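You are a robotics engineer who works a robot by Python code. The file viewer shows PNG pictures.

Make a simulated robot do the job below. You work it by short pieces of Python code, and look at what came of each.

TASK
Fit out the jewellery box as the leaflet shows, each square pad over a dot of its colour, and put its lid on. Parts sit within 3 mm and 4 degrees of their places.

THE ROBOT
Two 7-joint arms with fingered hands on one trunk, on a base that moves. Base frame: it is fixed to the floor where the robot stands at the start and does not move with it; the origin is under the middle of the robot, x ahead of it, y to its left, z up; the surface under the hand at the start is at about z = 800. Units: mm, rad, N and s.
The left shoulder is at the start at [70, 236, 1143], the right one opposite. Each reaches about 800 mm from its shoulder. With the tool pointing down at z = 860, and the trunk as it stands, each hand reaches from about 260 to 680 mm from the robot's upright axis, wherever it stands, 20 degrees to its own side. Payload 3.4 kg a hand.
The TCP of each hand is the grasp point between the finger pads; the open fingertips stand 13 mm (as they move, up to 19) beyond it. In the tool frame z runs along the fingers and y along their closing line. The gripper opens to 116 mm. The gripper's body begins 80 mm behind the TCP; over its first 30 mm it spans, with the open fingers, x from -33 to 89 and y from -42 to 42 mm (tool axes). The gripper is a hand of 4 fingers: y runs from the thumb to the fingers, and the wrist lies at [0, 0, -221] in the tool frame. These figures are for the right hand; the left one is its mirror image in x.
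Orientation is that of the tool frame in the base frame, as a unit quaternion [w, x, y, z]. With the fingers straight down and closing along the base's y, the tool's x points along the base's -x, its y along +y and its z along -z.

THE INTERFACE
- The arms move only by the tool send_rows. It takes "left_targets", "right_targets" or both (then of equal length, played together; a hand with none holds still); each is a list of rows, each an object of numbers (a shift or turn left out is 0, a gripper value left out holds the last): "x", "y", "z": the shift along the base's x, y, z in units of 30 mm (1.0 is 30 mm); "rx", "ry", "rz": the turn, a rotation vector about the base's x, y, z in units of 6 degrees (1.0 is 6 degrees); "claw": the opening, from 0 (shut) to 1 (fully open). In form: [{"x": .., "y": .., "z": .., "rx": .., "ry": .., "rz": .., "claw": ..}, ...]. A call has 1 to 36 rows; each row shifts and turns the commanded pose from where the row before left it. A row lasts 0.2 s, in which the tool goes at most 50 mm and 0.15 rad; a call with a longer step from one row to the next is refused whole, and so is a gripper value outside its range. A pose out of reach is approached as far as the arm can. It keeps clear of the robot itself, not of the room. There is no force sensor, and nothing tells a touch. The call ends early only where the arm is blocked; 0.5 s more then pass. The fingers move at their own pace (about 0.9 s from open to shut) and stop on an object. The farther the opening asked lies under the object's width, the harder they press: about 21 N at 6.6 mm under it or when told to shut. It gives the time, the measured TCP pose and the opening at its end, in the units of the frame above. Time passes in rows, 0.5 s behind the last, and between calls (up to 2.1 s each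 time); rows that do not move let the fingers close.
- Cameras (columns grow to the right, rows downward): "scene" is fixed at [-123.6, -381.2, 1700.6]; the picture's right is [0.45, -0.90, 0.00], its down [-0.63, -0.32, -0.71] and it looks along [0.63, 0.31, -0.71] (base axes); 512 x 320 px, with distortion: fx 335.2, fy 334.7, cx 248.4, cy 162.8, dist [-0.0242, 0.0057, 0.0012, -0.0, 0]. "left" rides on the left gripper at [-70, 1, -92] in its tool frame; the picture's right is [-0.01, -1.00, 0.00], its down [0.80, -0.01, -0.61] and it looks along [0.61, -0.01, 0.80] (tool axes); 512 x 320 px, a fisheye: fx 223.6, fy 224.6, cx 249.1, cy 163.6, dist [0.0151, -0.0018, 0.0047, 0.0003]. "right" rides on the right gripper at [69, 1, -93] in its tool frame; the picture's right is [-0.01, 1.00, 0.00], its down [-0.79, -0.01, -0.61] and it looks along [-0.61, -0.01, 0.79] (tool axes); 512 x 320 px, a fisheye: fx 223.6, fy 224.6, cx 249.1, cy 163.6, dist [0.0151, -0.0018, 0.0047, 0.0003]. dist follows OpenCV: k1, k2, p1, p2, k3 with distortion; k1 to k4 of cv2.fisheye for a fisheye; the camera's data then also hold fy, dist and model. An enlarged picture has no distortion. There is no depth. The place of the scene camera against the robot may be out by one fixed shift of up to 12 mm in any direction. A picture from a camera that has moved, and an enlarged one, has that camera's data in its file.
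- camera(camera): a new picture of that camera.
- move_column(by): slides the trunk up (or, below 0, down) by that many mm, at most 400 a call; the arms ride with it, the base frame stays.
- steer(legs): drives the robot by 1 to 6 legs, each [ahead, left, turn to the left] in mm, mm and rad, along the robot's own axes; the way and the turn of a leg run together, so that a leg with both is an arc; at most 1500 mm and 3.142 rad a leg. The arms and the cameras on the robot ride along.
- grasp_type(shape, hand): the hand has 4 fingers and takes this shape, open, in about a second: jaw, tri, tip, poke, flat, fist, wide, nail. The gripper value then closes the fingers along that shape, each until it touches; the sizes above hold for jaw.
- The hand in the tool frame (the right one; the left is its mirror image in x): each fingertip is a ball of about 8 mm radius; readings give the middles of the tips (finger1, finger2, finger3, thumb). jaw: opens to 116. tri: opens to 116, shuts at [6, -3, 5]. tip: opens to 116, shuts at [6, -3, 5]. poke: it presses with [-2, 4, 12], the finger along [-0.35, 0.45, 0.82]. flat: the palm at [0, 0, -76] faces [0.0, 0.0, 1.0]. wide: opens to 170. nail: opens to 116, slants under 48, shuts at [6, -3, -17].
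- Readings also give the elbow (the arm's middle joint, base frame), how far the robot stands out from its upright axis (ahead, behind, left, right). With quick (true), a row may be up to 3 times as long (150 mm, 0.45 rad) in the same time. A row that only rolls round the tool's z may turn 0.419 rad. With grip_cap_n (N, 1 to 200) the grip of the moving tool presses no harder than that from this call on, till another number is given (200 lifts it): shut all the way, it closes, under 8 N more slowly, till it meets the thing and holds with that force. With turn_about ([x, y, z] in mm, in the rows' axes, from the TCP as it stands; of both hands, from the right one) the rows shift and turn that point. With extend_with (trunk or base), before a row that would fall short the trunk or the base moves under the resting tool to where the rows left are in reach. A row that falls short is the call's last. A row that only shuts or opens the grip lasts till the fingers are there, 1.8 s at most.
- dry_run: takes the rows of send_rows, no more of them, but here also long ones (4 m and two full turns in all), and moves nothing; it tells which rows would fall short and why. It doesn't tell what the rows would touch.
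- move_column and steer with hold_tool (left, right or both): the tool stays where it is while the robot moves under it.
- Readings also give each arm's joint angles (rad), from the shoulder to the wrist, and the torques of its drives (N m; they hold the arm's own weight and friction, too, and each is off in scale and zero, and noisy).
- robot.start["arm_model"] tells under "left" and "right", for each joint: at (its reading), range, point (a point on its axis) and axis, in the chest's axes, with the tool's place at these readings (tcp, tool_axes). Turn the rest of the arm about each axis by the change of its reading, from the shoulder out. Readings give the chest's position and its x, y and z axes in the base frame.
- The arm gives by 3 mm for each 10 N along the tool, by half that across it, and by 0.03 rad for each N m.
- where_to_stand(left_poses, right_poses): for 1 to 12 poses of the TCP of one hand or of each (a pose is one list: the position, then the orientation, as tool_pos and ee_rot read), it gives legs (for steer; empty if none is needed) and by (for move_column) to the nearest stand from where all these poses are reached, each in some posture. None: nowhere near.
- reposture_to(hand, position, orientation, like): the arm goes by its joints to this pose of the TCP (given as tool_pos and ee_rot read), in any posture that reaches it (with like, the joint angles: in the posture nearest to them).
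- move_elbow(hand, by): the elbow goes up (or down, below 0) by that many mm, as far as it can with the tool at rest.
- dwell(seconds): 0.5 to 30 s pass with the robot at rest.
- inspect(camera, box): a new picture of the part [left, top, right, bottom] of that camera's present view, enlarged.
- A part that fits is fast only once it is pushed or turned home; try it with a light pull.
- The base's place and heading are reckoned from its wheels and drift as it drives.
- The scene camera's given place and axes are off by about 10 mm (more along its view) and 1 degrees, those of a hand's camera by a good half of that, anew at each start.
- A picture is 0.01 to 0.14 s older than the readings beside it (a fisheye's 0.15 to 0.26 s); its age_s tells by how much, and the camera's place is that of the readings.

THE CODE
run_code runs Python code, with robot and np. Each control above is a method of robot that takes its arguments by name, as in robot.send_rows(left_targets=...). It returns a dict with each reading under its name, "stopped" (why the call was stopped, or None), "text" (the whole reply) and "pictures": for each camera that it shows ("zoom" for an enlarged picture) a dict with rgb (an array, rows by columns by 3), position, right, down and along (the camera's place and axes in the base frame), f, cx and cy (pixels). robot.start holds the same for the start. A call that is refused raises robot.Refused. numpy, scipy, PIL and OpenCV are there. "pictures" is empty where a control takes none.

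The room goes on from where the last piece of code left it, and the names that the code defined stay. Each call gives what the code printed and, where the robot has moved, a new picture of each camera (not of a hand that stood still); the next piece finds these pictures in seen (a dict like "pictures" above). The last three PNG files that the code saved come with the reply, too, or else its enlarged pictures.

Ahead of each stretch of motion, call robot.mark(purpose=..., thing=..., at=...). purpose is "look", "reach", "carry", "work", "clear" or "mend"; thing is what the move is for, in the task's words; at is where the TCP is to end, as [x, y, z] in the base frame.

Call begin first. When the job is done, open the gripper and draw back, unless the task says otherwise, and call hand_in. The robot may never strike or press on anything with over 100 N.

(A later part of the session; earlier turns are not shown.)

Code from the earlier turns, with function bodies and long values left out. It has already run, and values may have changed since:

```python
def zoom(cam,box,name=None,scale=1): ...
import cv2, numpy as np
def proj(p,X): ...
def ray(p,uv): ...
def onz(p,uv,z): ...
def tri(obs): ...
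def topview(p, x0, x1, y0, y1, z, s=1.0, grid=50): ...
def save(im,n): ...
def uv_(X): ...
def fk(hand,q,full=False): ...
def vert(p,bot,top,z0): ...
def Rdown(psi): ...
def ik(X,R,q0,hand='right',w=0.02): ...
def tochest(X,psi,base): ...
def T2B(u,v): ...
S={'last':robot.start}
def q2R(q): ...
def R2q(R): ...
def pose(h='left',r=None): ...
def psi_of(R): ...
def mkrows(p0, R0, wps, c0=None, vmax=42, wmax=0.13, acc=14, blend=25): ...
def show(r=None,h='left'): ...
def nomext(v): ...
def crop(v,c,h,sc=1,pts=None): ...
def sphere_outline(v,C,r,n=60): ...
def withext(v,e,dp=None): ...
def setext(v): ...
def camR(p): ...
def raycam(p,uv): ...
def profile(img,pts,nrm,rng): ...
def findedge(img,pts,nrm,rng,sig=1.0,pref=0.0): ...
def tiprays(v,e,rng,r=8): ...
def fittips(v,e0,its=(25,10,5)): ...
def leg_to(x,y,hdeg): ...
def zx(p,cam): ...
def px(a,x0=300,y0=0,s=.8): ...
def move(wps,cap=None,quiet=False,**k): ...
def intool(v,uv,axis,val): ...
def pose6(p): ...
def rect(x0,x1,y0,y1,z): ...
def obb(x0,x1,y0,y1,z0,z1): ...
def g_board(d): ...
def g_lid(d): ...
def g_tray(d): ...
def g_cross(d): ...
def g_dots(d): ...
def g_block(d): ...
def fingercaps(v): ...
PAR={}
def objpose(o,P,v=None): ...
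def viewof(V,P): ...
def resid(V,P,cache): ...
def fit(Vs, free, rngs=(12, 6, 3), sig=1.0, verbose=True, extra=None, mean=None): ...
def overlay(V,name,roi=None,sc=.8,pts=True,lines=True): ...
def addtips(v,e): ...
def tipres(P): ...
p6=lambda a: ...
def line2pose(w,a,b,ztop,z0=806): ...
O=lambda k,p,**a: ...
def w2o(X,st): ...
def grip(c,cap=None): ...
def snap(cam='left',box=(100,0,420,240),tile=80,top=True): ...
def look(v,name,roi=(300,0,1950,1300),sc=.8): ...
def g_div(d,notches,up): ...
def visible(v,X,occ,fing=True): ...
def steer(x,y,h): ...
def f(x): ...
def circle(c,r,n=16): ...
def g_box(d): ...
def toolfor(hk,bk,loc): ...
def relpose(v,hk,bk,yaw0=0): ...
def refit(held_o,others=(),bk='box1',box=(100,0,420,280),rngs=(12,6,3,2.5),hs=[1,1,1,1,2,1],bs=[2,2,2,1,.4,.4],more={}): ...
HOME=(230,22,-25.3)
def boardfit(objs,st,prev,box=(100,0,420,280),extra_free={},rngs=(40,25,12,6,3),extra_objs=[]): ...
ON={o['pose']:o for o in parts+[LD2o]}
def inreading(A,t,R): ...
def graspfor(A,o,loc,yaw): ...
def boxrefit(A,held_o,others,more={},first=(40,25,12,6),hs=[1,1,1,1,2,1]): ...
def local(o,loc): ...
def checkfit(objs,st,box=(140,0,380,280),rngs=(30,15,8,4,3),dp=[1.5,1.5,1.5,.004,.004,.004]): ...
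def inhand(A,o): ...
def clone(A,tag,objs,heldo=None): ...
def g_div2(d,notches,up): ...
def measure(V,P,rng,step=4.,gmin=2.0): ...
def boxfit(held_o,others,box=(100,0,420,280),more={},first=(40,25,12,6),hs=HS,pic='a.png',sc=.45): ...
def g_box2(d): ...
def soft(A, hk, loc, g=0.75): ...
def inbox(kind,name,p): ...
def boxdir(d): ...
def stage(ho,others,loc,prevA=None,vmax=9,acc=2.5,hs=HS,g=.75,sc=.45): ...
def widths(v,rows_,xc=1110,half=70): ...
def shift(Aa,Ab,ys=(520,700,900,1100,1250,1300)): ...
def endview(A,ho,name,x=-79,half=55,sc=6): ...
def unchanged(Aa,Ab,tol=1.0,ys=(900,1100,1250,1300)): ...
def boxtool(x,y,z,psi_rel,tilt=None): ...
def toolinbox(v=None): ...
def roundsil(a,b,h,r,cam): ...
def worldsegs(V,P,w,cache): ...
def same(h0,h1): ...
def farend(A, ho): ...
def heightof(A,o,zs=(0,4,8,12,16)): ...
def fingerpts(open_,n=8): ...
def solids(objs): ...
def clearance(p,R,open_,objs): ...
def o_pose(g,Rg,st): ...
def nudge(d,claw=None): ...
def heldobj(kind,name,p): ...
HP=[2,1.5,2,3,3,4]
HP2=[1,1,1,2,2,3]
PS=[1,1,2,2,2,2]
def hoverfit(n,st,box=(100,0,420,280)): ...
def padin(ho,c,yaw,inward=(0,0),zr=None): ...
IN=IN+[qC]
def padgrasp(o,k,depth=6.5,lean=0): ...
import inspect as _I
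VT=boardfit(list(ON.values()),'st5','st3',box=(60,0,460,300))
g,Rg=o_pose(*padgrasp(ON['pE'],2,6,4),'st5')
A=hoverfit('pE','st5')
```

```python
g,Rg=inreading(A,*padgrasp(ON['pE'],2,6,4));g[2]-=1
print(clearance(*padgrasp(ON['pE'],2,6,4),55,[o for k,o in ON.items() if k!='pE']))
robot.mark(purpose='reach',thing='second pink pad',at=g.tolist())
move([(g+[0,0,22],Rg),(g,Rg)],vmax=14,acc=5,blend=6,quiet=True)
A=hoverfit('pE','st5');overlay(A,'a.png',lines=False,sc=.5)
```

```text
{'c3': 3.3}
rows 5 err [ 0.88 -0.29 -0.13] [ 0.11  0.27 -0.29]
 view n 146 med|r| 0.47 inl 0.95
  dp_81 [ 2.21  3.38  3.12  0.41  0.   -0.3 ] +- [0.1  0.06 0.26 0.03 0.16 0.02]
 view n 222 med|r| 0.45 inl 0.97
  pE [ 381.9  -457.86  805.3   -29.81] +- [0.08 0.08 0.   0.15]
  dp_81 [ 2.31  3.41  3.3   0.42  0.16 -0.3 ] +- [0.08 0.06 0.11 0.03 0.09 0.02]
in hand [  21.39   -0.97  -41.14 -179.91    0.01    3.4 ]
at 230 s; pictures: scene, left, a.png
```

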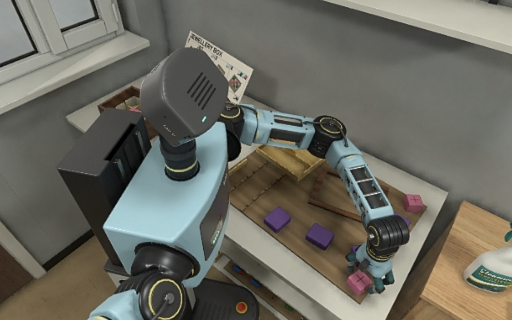

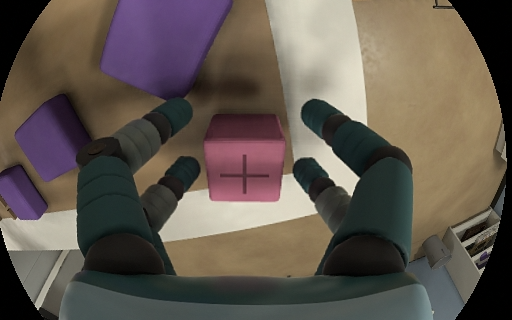

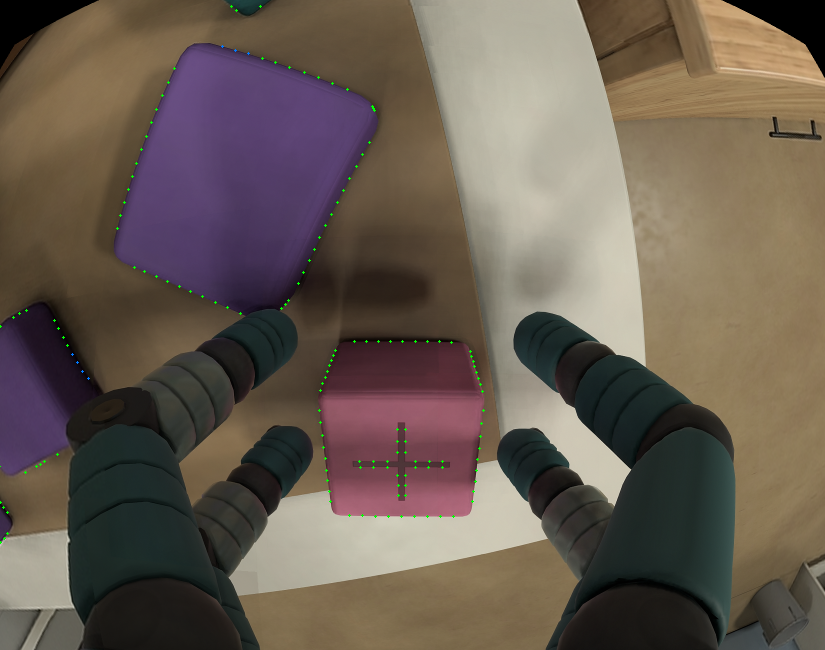

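```python
nudge([0,-.8,-1.5])
grip(39/116,cap=12)
p,R=pose()
robot.mark(purpose='carry',thing='second pink pad',at=[570,-260,970])
del ON['pE']
hE=heldobj('pink','hE',[21.3,0,-39.6,0,0,-3.6])
v=snap();A=dict(v=v,objs=[hE]);fit([A],{'hE':HP},rngs=(20,12,7,4));overlay(A,'a.png',lines=False,sc=.5)
print(S['last']['robot x, y, heading'],S['last']['left_joint angles'])
```

```text
rows 1 err [-1.98  0.16  2.  ] [0. 0. 0.]
grip 39.7 [[-18.9, 26.5, 3.8], [18.5, 29.7, 5.0], [19.6, -30.1, 4.5], [-17.2, -26.8, 3.2]] [ 395.3 -470.9  848.6]
 view n 75 med|r| 0.51 inl 0.95
  hE [ 21.12   0.03 -38.27  -0.03  -0.37  -3.23] +- [0.11 0.12 0.14 0.17 0.19 0.19]
[225.4, 0.2, -1.331] [1.374, 0.361, -1.541, 1.489, -1.817, 1.532, 0.367]
at 232 s; pictures: scene, left, a.png
```

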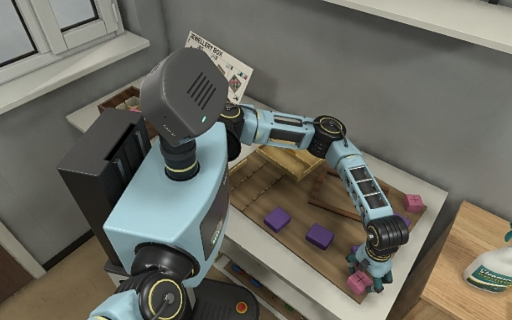

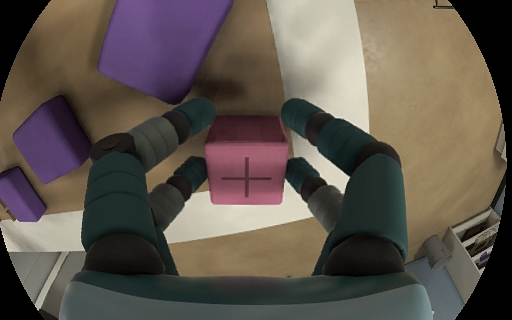

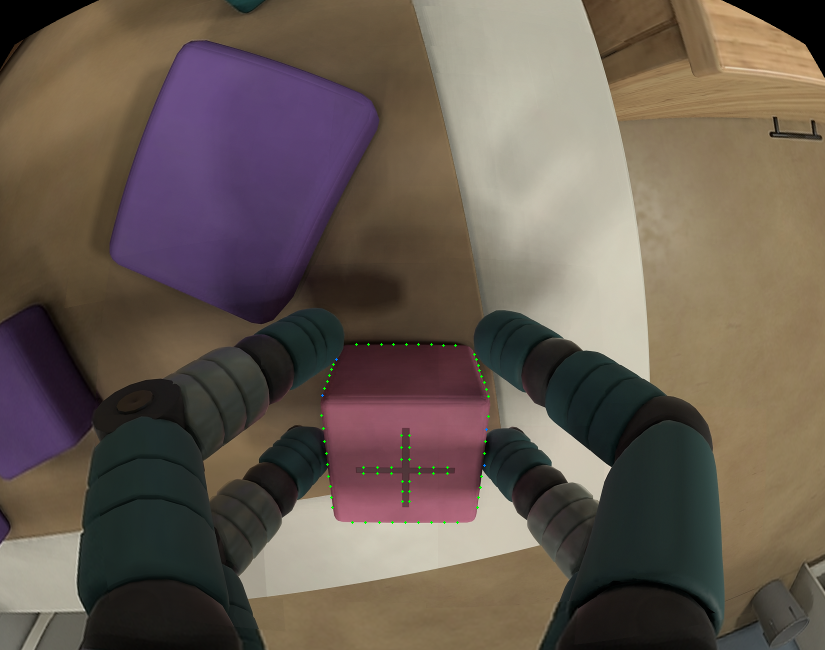

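```python
p,R=pose()
Rl=lambda psi:Rdown(psi)
tg=toolfor('hE','box1',[-26.7,-46,100,270])
robot.mark(purpose='carry',thing='second pink pad',at=toolfor('hE','box1',[-26.7,-52,18,270])[0].tolist())
move([(p+[0,0,60],R),(np.array([525,-302,975.]),Rdown(185))],quiet=True)
steer(*HOME)
move([(np.array([675,280,985.]),Rdown(290)),(tg[0]+[0,0,22],tg[1]),tg],quiet=True)
print(S['last']['left_joint angles'],pose()[0])
A=boxfit(hE,IN,hs=HP,sc=.55);print(relpose(A['v'],'hE','box1',270))
```

```text
rows 9 err [2.4 1.5 0.5] [-0.11 -0.12 -0.07]
leg [-14.44  17.94   0.89]
left pos [652.4  78.3 974.5] psi 237.64 tilt [0.1  0.06] grip 39.2 stopped None
  q [1.482, 1.162, -1.292, 2.269, -1.473, 1.744, 0.956] elbow [607.1, 377.2, 1141.8] base [228.4, 24.0, -0.414] chest z 1145.5 t 237.5
rows 18 err [-0.43 -0.52  0.48] [-0.07  0.22 -0.06]
[1.419, 2.049, -1.407, 1.674, -1.508, 1.646, 1.468] [694.  502.4 954.6]
 view n 1152 med|r| 0.32 inl 0.90
  box1 [663.   538.6  812.18  82.83  -0.11  -0.09] +- [0.02 0.02 0.04 0.01 0.04 0.04]
  hE [ 20.65  -0.08 -38.27  -0.03  -0.29  -2.6 ] +- [0.11 0.11 0.14 0.16 0.17 0.19]
[-32.24 -53.92 103.01  -1.13  -0.27   0.73]
at 242 s; pictures: scene, right, left, a.png
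```

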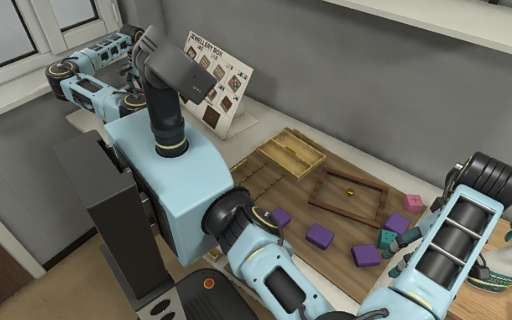

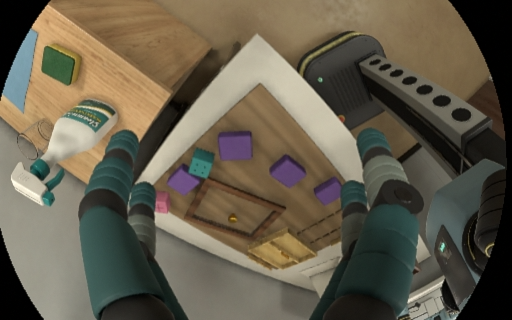

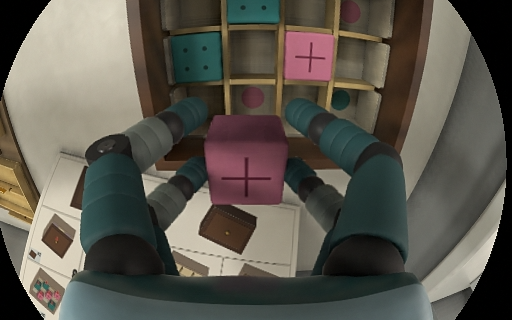

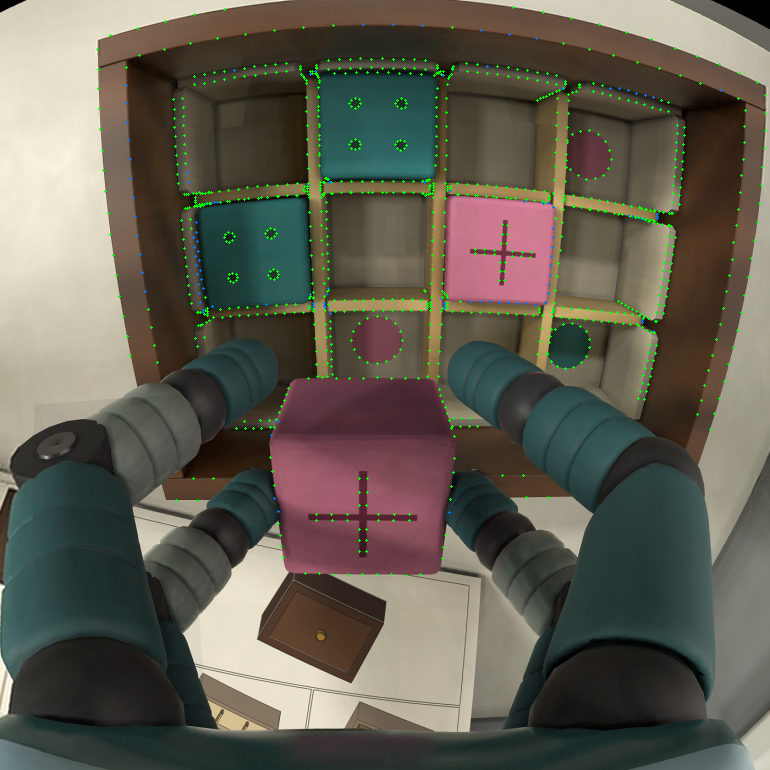

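```python
move([toolfor('hE','box1',[-26.7,-49,88,270]),toolfor('hE','box1',[-26.7,-49,62,270])],vmax=14,acc=5,blend=5,quiet=True)
A=boxfit(hE,IN,hs=HP2);print(relpose(A['v'],'hE','box1',270))
A,r,ok=padin(hE,(-26.7,-52),270,inward=(0,2),zr=19);print(ok,r,PAR['hE'])
```

```text
rows 5 err [-0.33  1.21 -0.36] [ 0.16  0.16 -0.1 ]
 view n 1034 med|r| 0.41 inl 0.87
  box1 [663.43 539.29 812.88  82.71  -0.17  -0.17] +- [0.02 0.02 0.03 0.01 0.04 0.03]
  hE [ 20.66  -0.05 -38.24  -0.07  -0.52  -2.51] +- [0.11 0.11 0.13 0.16 0.17 0.18]
[-26.   -48.19  60.89  -0.02  -0.17   0.33]
rows 6 err [-0.66  0.45  0.4 ] [ 0.08 -0.01 -0.14]
 view n 949 med|r| 0.45 inl 0.89
  box1 [661.8  539.99 812.88  82.59  -0.03  -0.13] +- [0.02 0.01 0.02 0.01 0.03 0.02]
  hE [ 20.07  -0.04 -37.89  -0.07  -0.76  -1.9 ] +- [0.11 0.12 0.12 0.16 0.18 0.18]
REL [-26.73 -50.41  34.38  -0.    -0.13   0.47]
rows 8 err [ 1.49  0.54 -1.89] [-0.33 -0.4   0.11]
 view n 860 med|r| 0.51 inl 0.87
  box1 [663.21 539.91 810.36  82.73  -0.12  -0.09] +- [0.02 0.01 0.02 0.01 0.03 0.02]
  hE [ 20.11  -0.08 -38.14  -0.05  -0.69  -1.77] +- [0.18 0.12 0.13 0.17 0.18 0.23]
REL [-26.41 -51.96  19.41  -0.02  -0.19  -0.12]
True [-26.41 -51.96  19.41  -0.02  -0.19  -0.12] [ 20.11  -0.08 -38.14  -0.05  -0.69  -1.77]
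at 248 s; pictures: scene, left, a.png
```

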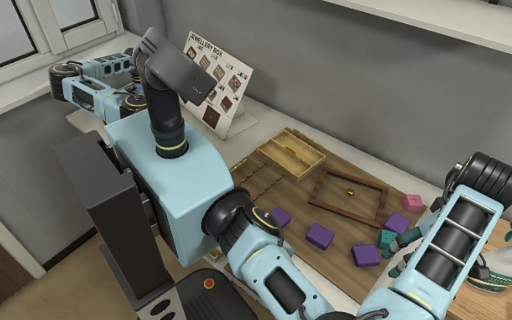

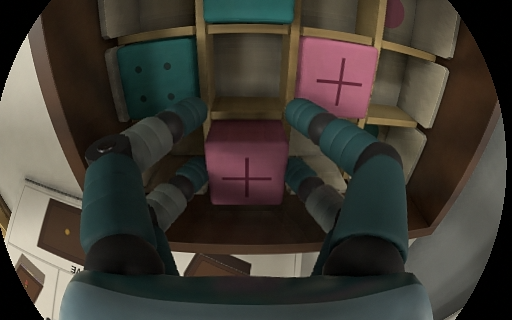

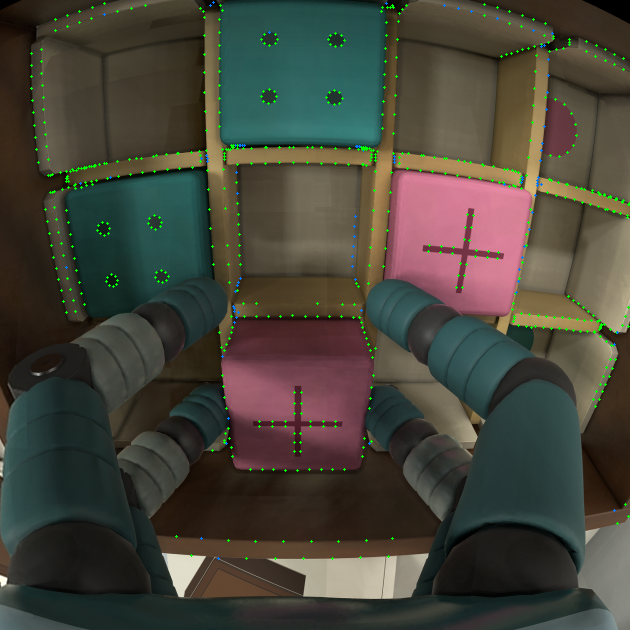

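```python
p,R=pose()
robot.mark(purpose='clear',thing='second pink pad',at=(p+[0,0,70]).tolist())
grip(53/116)
move([(p+[0,0,70],R)],vmax=25,acc=8,quiet=True)
qE=inbox('pink','qE',[-26.5,-52,0,0,0,0]);
A=boxfit(None,IN+[qE],more={'qE':PS},sc=.55,box=(100,0,420,280))
```

```text
grip 49.8 [[-19.5, 33.5, 4.7], [18.7, 28.8, 3.7], [18.7, -29.3, 4.1], [-17.0, -33.3, 5.0]] [692.5 509.1 868.4]
rows 5 err [-1.9 -1.4  1.6] [ 0.11 -0.01 -0.  ]
 view n 1178 med|r| 0.43 inl 0.88
  box1 [662.03 539.04 812.95  82.74  -0.1   -0.16] +- [0.02 0.02 0.03 0.01 0.04 0.03]
  qE [-26.39 -52.1   -0.79  -0.2    0.42   0.09] +- [0.33 0.38 0.41 0.25 0.5  0.49]
at 251 s; pictures: scene, left, a.png
```

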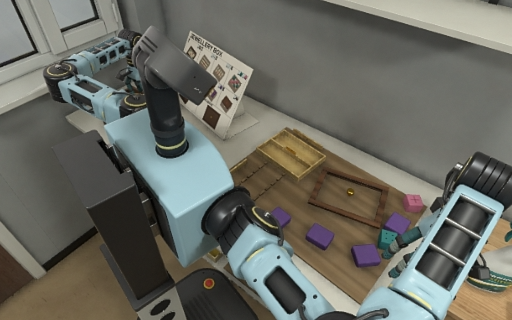

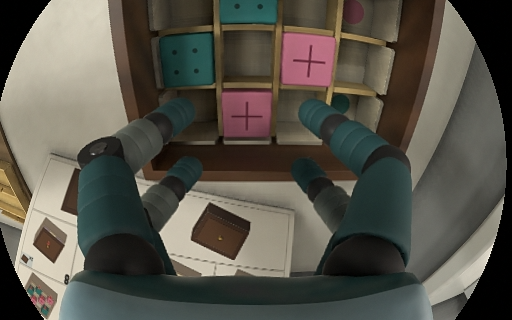

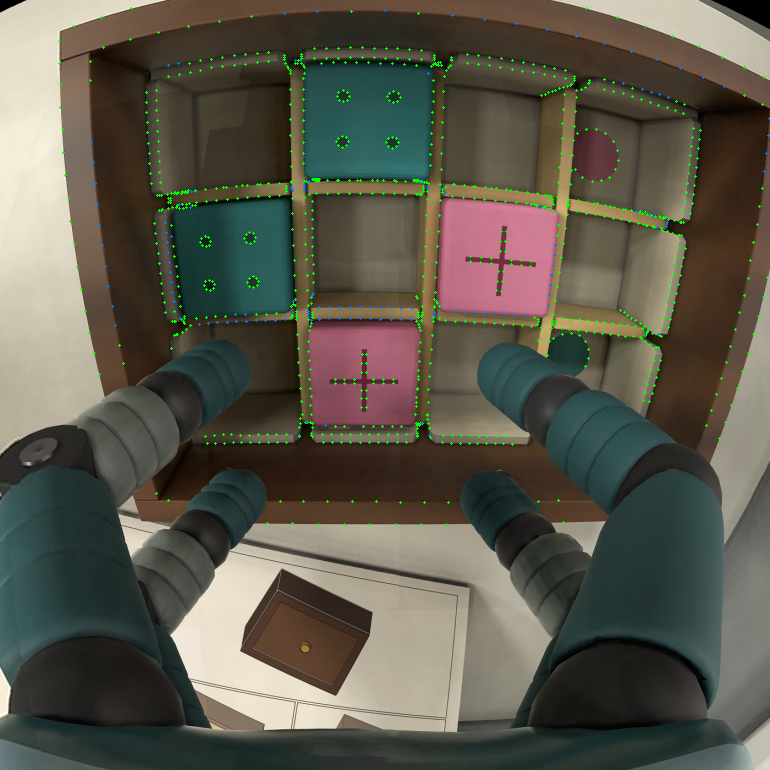

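```python
PAR['qE'][2:]=0;IN.append(qE)
for k in range(4):
  for ln in (4,6,8): print(k,ln,clearance(*padgrasp(ON['pD'],k,5.5,ln),54,[o for n,o in ON.items() if n!='pD']))
g,Rg=o_pose(*padgrasp(ON['pD'],2,5.5,6),'st5');print(g,psi_of(Rg))
robot.mark(purpose='reach',thing='third teal pad',at=g.tolist())
move([(np.array([660,470,975.]),Rdown(325)),(np.array([612,408,985.]),Rdown(262))],quiet=True)
steer(225,-2,-76)
A=boardfit(list(ON.values()),'st6','st5',box=(60,0,460,300));overlay(A,'a.png',roi=(150,0,2100,1450),sc=.5,lines=False)
```

```text
0 4 {'c3': 1.4}
0 6 {'c3': 2.7}
0 8 {'c3': 4.0}
1 4 {'c4': 1.4}
1 6 {'c4': 2.7}
1 8 {'c4': 4.0}
2 4 {'c4': 1.2}
2 6 {'c4': 2.5}
2 8 {'c4': 3.8}
3 4 {'c3': 1.2, 'c4': 6.5}
3 6 {'c3': 2.6, 'c4': 6.5}
3 8 {'c3': 3.9, 'c4': 6.5}
[ 568.27 -502.53  851.73] 186.73567696573298
rows 15 err [ 2.9 -1.4  0. ] [ 0.31 -0.18  0.13]
leg [ 18.35 -20.01  -0.92]
left pos [762.9 -88.8 985.3] psi 208.13 tilt [ 0.14 -0.08] grip 52.6 stopped None
  q [1.522, 2.337, -1.328, 2.239, -1.417, 1.709, 0.19] elbow [645.2, 192.3, 1160.1] base [227.4, -2.3, -1.357] chest z 1144.2 t 257.1
 view n 418 med|r| 0.83 inl 0.78
  st6 [-4.35  0.38 -0.03] +- [0.15 0.1  0.02]
  dp_84 [ 0.    0.   -0.44 -0.07 -0.29  0.  ] +- [0.   0.   0.14 0.02 0.03 0.  ]
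at 257 s; pictures: scene, right, left, a.png
```

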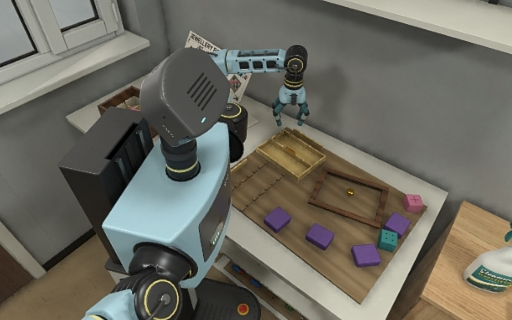

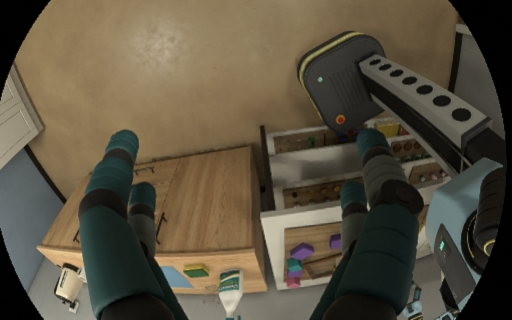

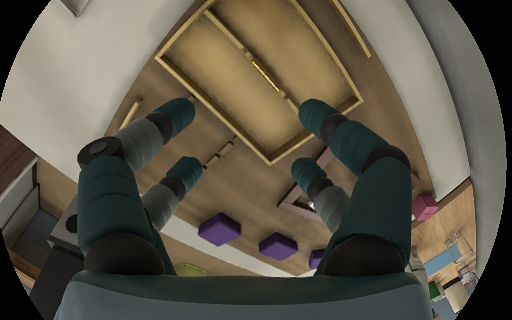

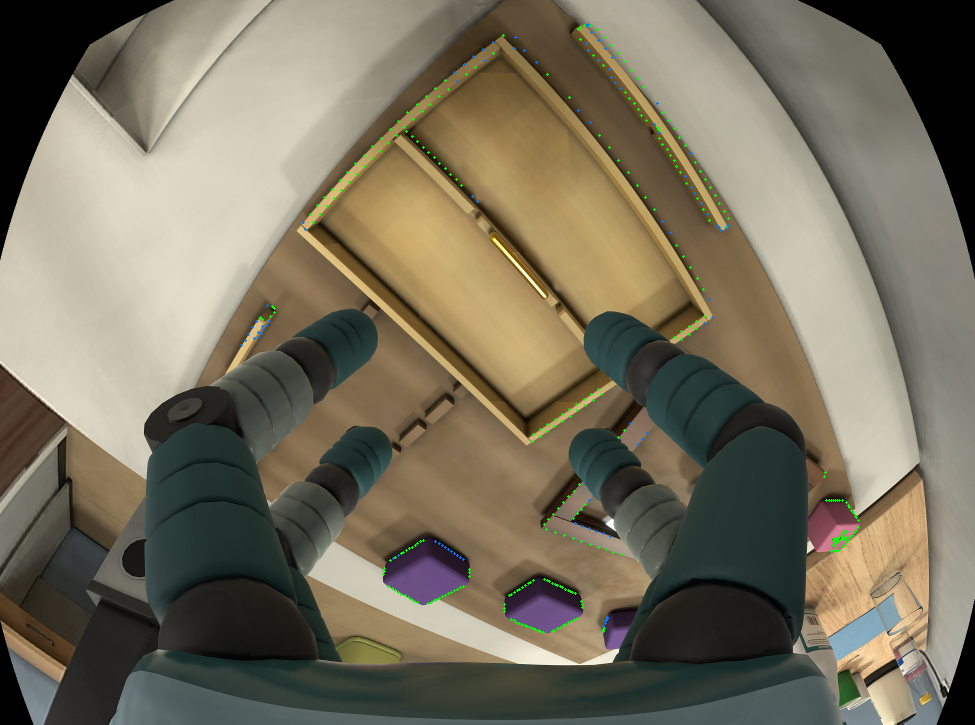

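```python
VT2=A
g,Rg=o_pose(*padgrasp(ON['pD'],2,5,7),'st6');g+=[-2,-3,0]
move([(g+[15,35,75],Rg),(g+[0,0,35],Rg,54/116)],quiet=True)
A=hoverfit('pD','st6');overlay(A,'a.png',lines=False,sc=.6)
```

```text
rows 14 err [ 0.61  0.75 -0.15] [ 0.13 -0.12  0.03]
 view n 259 med|r| 0.66 inl 0.87
  dp_86 [-0.1   0.31  1.17  0.15  0.03 -0.41] +- [0.08 0.06 0.11 0.03 0.05 0.02]
 view n 344 med|r| 0.50 inl 0.91
  pD [ 548.94 -503.15  805.3     7.27] +- [0.07 0.06 0.   0.15]
  dp_86 [-0.09  0.33  1.26  0.13  0.04 -0.42] +- [0.08 0.06 0.1  0.03 0.04 0.02]
in hand [  26.17   -1.1   -76.45 -179.63   -0.21    7.11]
at 261 s; pictures: scene, left, a.png
```

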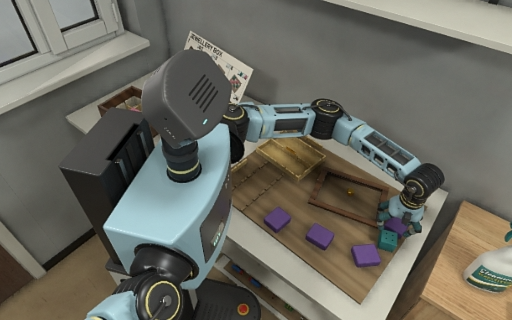

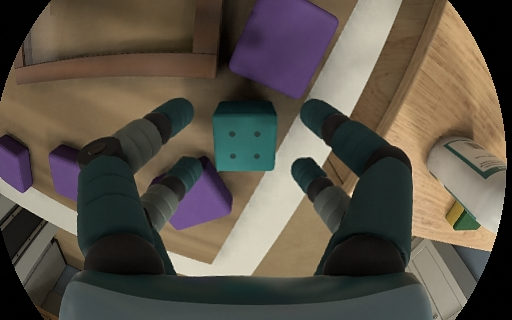

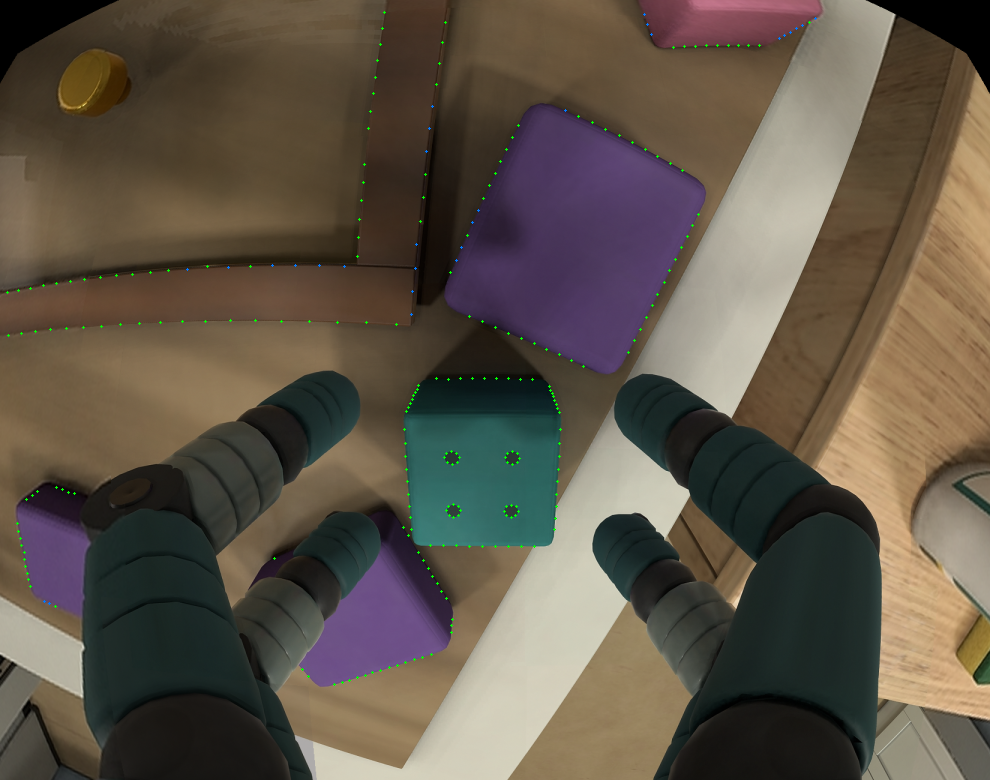

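```python
VL1=A
g,Rg=inreading(A,*padgrasp(ON['pD'],2,5,7));g[2]-=1.3
move([(g+[0,0,20],Rg),(g,Rg)],vmax=12,acc=4,blend=6,quiet=True)
A=hoverfit('pD','st6');overlay(A,'a.png',lines=False,sc=.5)
h=inhand(A,ON['pD']);t,R=pose6([*h[:3],h[3],h[4],h[5]]);print('ball in pad frame',R.T@(np.array([19,0,-4.7])-t))
```

```text
rows 6 err [-0.88  0.41  0.72] [-0.23  0.24 -0.16]
 view n 201 med|r| 0.70 inl 0.89
  dp_87 [ 2.74 -0.26  2.01  0.33 -0.06 -0.21] +- [0.05 0.05 0.09 0.03 0.05 0.02]
 view n 280 med|r| 0.47 inl 0.95
  pD [ 548.87 -503.37  805.3     7.24] +- [0.07 0.06 0.   0.14]
  dp_87 [ 2.72 -0.33  2.12  0.33 -0.09 -0.23] +- [0.05 0.05 0.07 0.03 0.05 0.02]
in hand [ 25.31  -0.38 -40.51 179.94   0.01   6.89]
ball in pad frame [ 1.97 -0.37 36.3 ]
at 263 s; pictures: scene, left, a.png
```

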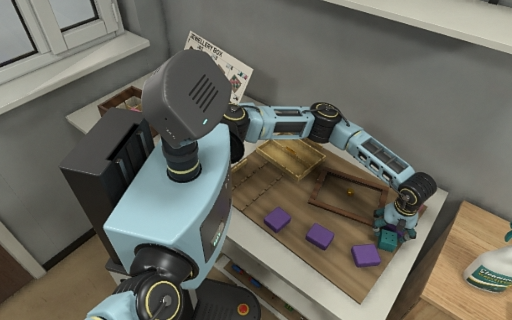

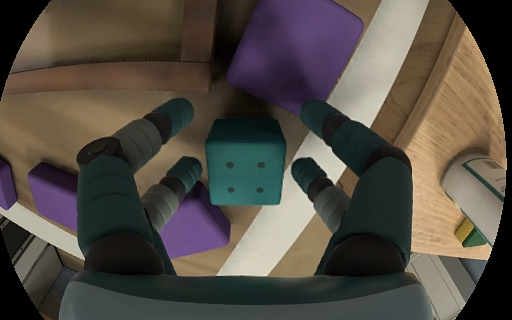

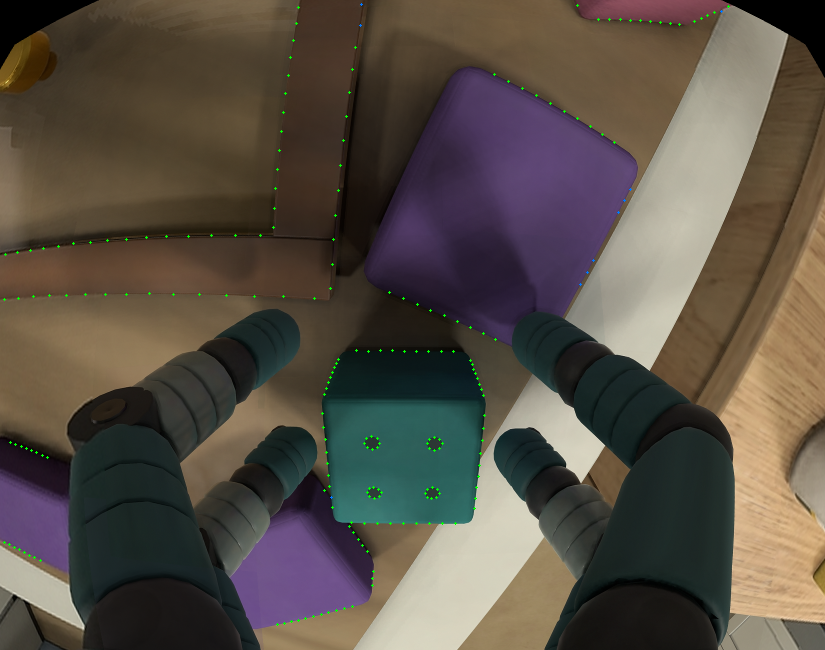

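```python
nudge([1.7,-.3,0.1])
grip(39/116,cap=12)
del ON['pD']
hD=heldobj('teal','hD',[23.5,0,-40.4,0,0,-7])
v=snap();A=dict(v=v,objs=[hD]);fit([A],{'hD':HP},rngs=(20,12,7,4));overlay(A,'a.png',lines=False,sc=.5)
def ballin(hk):
    t,R=pose6(PAR[hk]);return R.T@(np.array([19,0,-4.7])-t)
print(ballin('hD'))
```

```text
rows 1 err [2.02 0.83 0.9 ] [-0.12 -0.01  0.11]
grip 40.0 [[-19.4, 26.7, 4.1], [19.4, 29.1, 4.7], [19.2, -29.8, 4.6], [-17.3, -27.1, 4.9]] [ 571.1 -500.3  851.6]
 view n 84 med|r| 0.44 inl 1.00
  hD [ 24.2    0.04 -39.59  -0.13  -0.2   -6.77] +- [0.11 0.11 0.12 0.15 0.17 0.16]
[-1.05 -0.18 35.26]
at 265 s; pictures: scene, left, a.png
```

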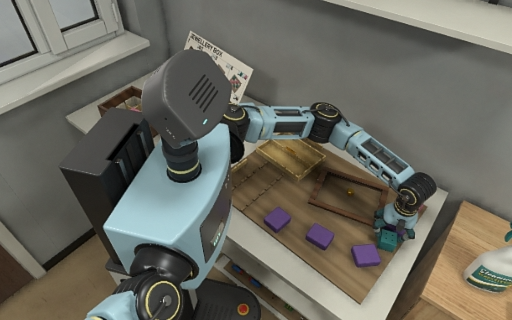

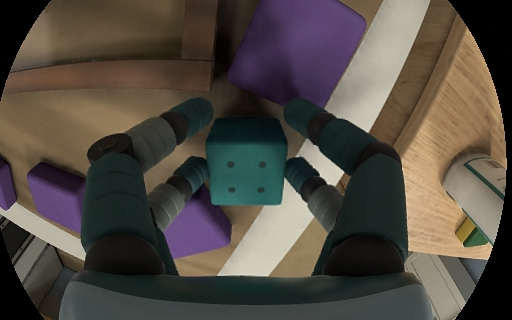

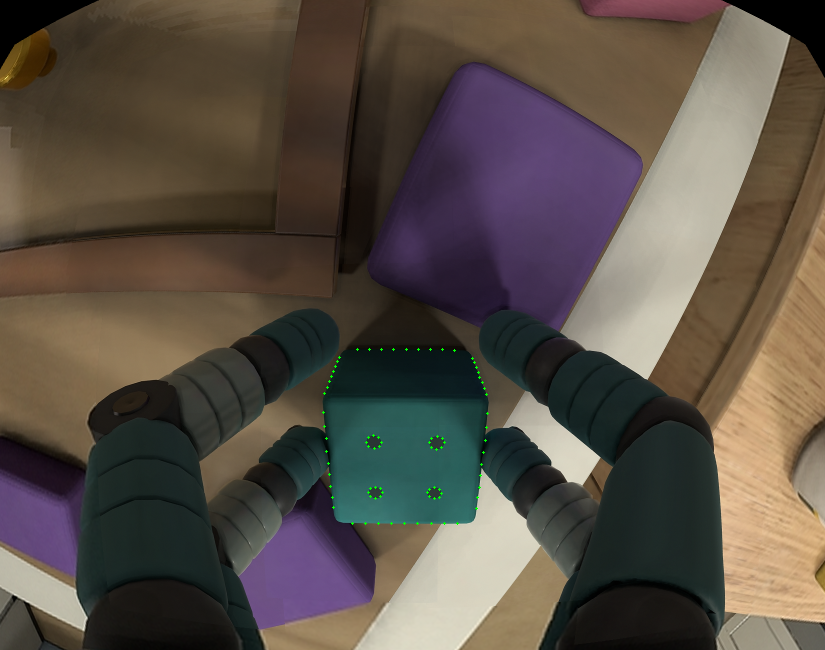

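```python
p,R=pose()
tg=toolfor('hD','box1',[76,-50,100,270])
robot.mark(purpose='carry',thing='third teal pad',at=toolfor('hD','box1',[78,-52,60,270])[0].tolist())
move([(p+[0,0,65],R),(np.array([525,-302,975.]),Rdown(200))],quiet=True)
steer(*HOME)
move([(np.array([675,280,985.]),Rdown(295)),(tg[0]+[0,-10,22],tg[1]),tg],quiet=True)
print(S['last']['left_joint angles'],pose()[0])
A=boxfit(hD,IN,hs=HP,sc=.55);print(relpose(A['v'],'hD','box1',270),ballin('hD'))
```

```text
rows 9 err [-0.1 -3.   1.2] [ 0.04 -0.23 -0.3 ]
leg [-18.    17.79   0.91]
left pos [652.4  67.1 974.8] psi 250.94 tilt [-0.04  0.25] grip 39.6 stopped None
  q [1.457, 1.19, -1.251, 2.29, -1.461, 1.761, 1.229] elbow [620.1, 363.7, 1137.8] base [227.8, 18.3, -0.458] chest z 1141.3 t 270.0
rows 17 err [-2.72 -1.35  2.02] [ 0.11 -0.22 -0.13]
[1.29, 1.953, -1.337, 1.119, -1.525, 1.686, 1.082] [699.  608.6 957.4]
 view n 1082 med|r| 0.42 inl 0.90
  box1 [662.17 539.11 813.83  82.53  -0.14  -0.3 ] +- [0.03 0.03 0.05 0.01 0.05 0.04]
  hD [ 23.78   0.41 -39.47  -0.1    0.03  -5.75] +- [0.1  0.11 0.12 0.15 0.16 0.15]
[ 75.08 -46.9  101.17   0.11   0.23   0.85] [-1.26 -0.4  35.08]
at 274 s; pictures: scene, right, left, a.png
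```

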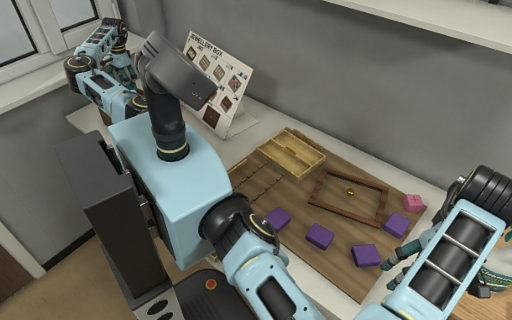

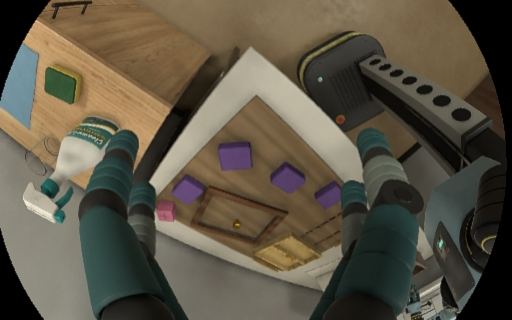

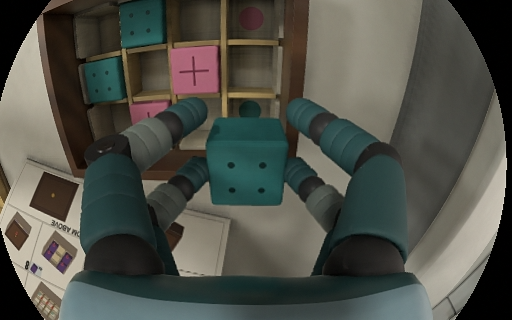

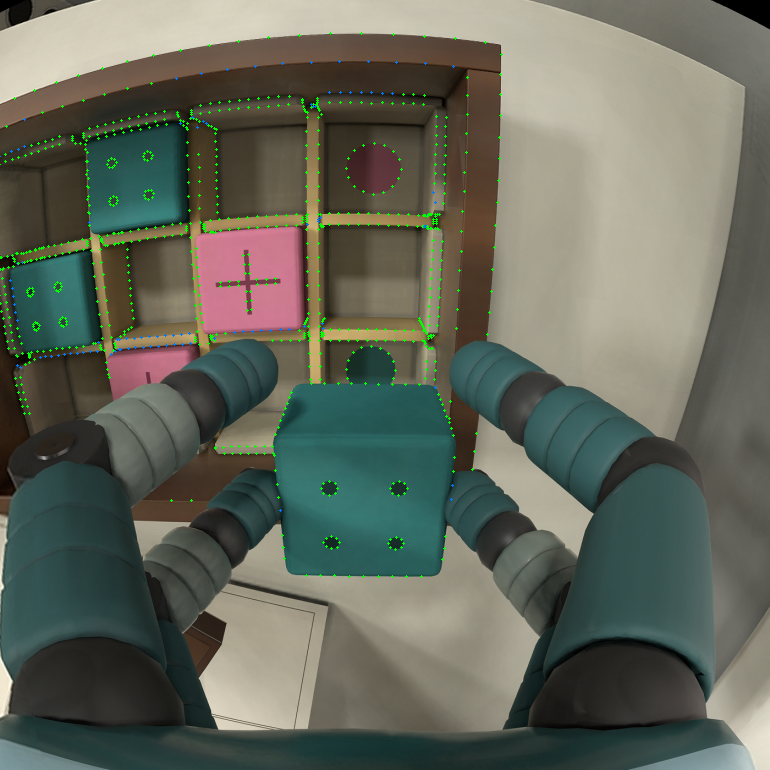

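```python
move([toolfor('hD','box1',[77.7,-51.7,86,270]),toolfor('hD','box1',[78,-52.2,65,270])],vmax=10,acc=3.5,blend=5,quiet=True)
A=boxfit(hD,IN,hs=HP2,sc=.55,more={'SDa':[.3,.1,.3,.1,.1,1],'LDa':[.1,.3,.3,.1,1,.1]});print(relpose(A['v'],'hD','box1',270),ballin('hD'))
```

```text
rows 6 err [ 0.25 -0.87 -2.57] [0.07 0.14 0.24]
 view n 1080 med|r| 0.44 inl 0.93
  box1 [662.14 538.28 811.81  82.68  -0.05  -0.15] +- [0.02 0.02 0.04 0.01 0.04 0.03]
  SDa [51.92 -0.34 -0.29 89.98  0.2   0.34] +- [0.07 0.08 0.25 0.08 0.1  0.56]
  LDa [  0.02 -26.45  -0.08  -0.07  -0.91   0.13] +- [0.06 0.17 0.14 0.04 0.33 0.07]
  hD [ 23.8    0.46 -39.41  -0.07  -0.19  -5.75] +- [0.1  0.11 0.12 0.14 0.16 0.15]
[ 77.85 -52.51  64.74   0.12  -0.02   0.07] [-1.3  -0.58 35.02]
at 276 s; pictures: scene, left, a.png
```

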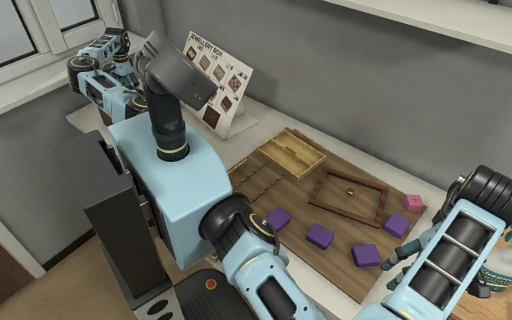

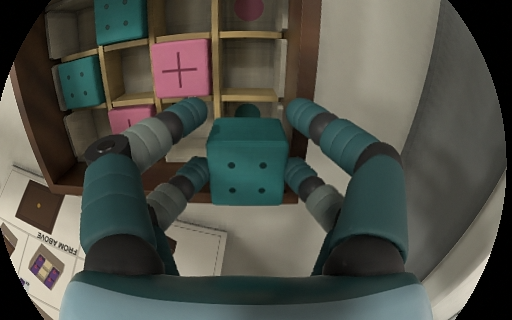

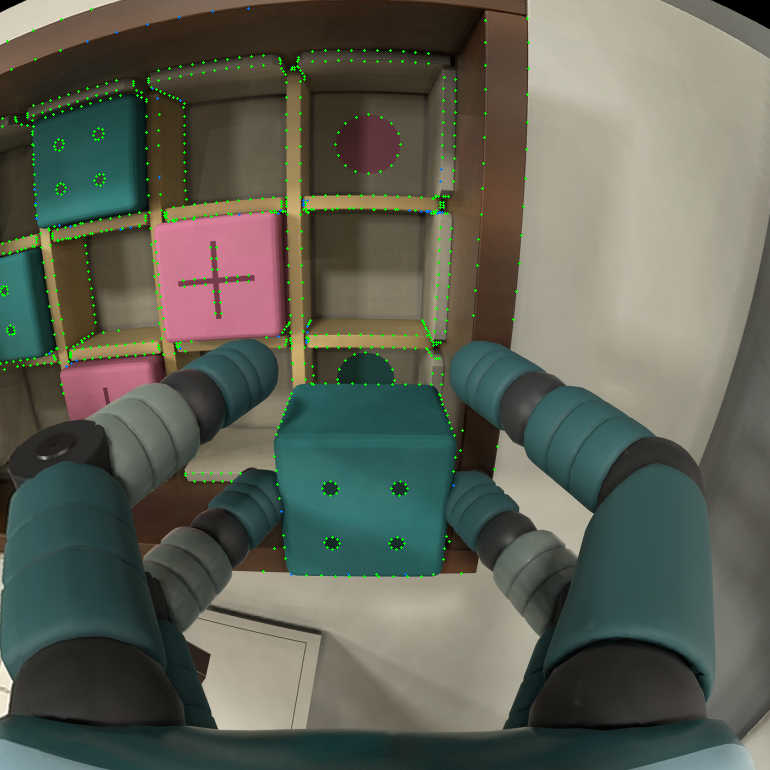

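```python
p,R=pose();move([(p+boxdir([0.05,.35,-3.7]),R)],vmax=2,acc=1,quiet=True)
A=boxfit(hD,IN,hs=HP2,sc=.55);print(relpose(A['v'],'hD','box1',270),ballin('hD'))
```

```text
rows 3 err [2.44 0.31 1.7 ] [0. 0. 0.]
 view n 1062 med|r| 0.41 inl 0.94
  box1 [665.28 539.39 812.19  82.67  -0.05  -0.15] +- [0.02 0.02 0.04 0.01 0.04 0.03]
  hD [ 23.8    0.4  -39.45  -0.09  -0.07  -5.76] +- [0.1  0.11 0.12 0.14 0.16 0.15]
[ 76.95 -51.55  62.33   0.1    0.1    0.06] [-1.29 -0.45 35.06]
at 277 s; pictures: scene, a.png
```

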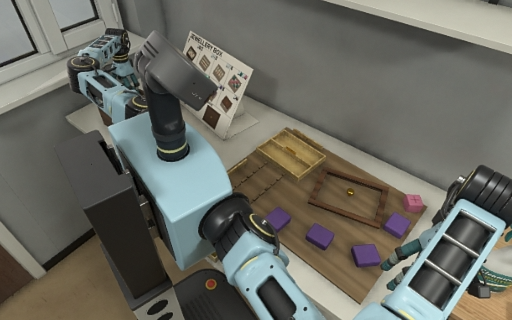

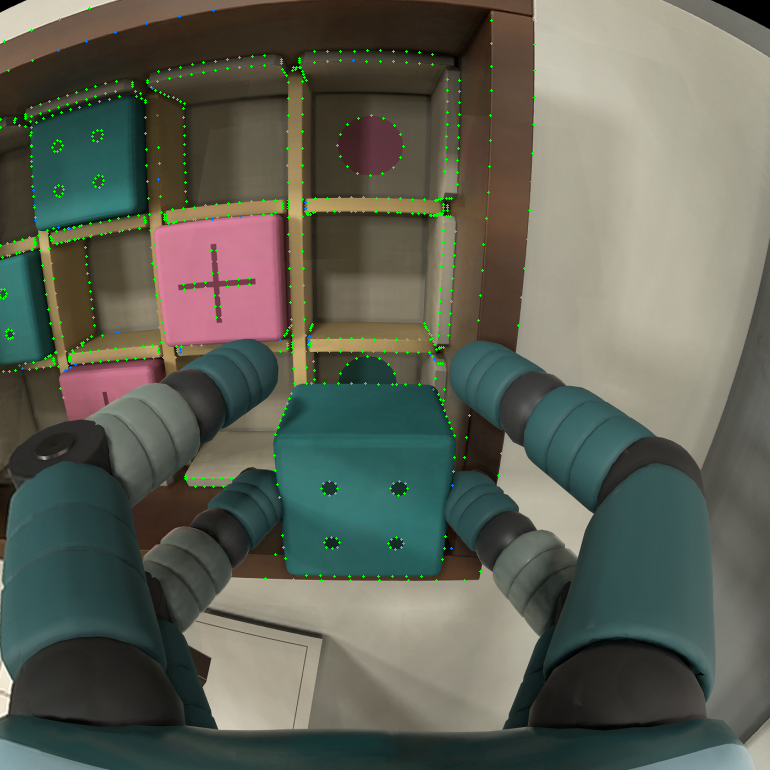

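```python
p,R=pose();move([(p+boxdir([.85,-.5,-1.3]),R)],vmax=2,acc=1,quiet=True)
A=boxfit(hD,IN,hs=HP2,sc=.55);print(relpose(A['v'],'hD','box1',270),ballin('hD'))
```

```text
rows 2 err [-2.3  -1.18 -0.1 ] [0. 0. 0.]
 view n 1066 med|r| 0.43 inl 0.92
  box1 [662.67 537.9  812.82  82.7   -0.04  -0.16] +- [0.02 0.02 0.03 0.01 0.04 0.03]
  hD [ 23.8    0.37 -39.47  -0.09  -0.02  -5.77] +- [0.1  0.11 0.12 0.14 0.16 0.15]
[ 78.1  -52.33  60.28   0.08   0.15   0.04] [-1.28 -0.38 35.07]
at 278 s; pictures: scene, a.png
```

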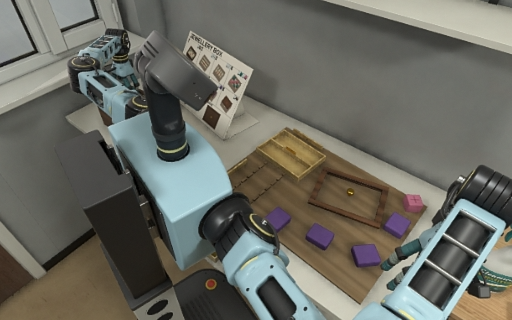

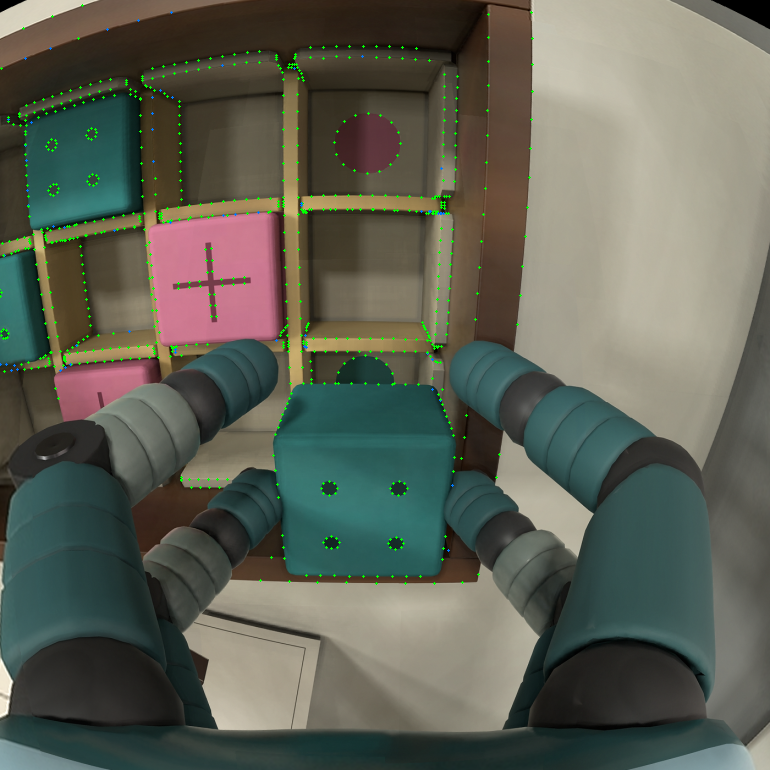

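```python
p,R=pose()
robot.mark(purpose='clear',thing='third teal pad',at=p.tolist())
grip(56/116)
qD=inbox('teal','qD',[78,-52.2,0,0,0,0])
A=boxfit(None,IN+[qD],more={'qD':PS},sc=.55)
```

```text
grip 53.9 [[-18.9, 36.4, 4.0], [17.9, 32.7, 4.8], [19.2, -32.8, 5.4], [-17.7, -36.0, 4.9]] [705.  610.5 914.9]
 view n 1009 med|r| 0.52 inl 0.89
  box1 [662.24 537.57 812.99  82.67   0.04  -0.12] +- [0.02 0.02 0.03 0.01 0.04 0.03]
  qD [ 77.89 -52.64   0.06   0.94   1.25   0.5 ] +- [0.56 0.79 1.52 0.62 1.62 0.89]
at 280 s; pictures: scene, left, a.png
```

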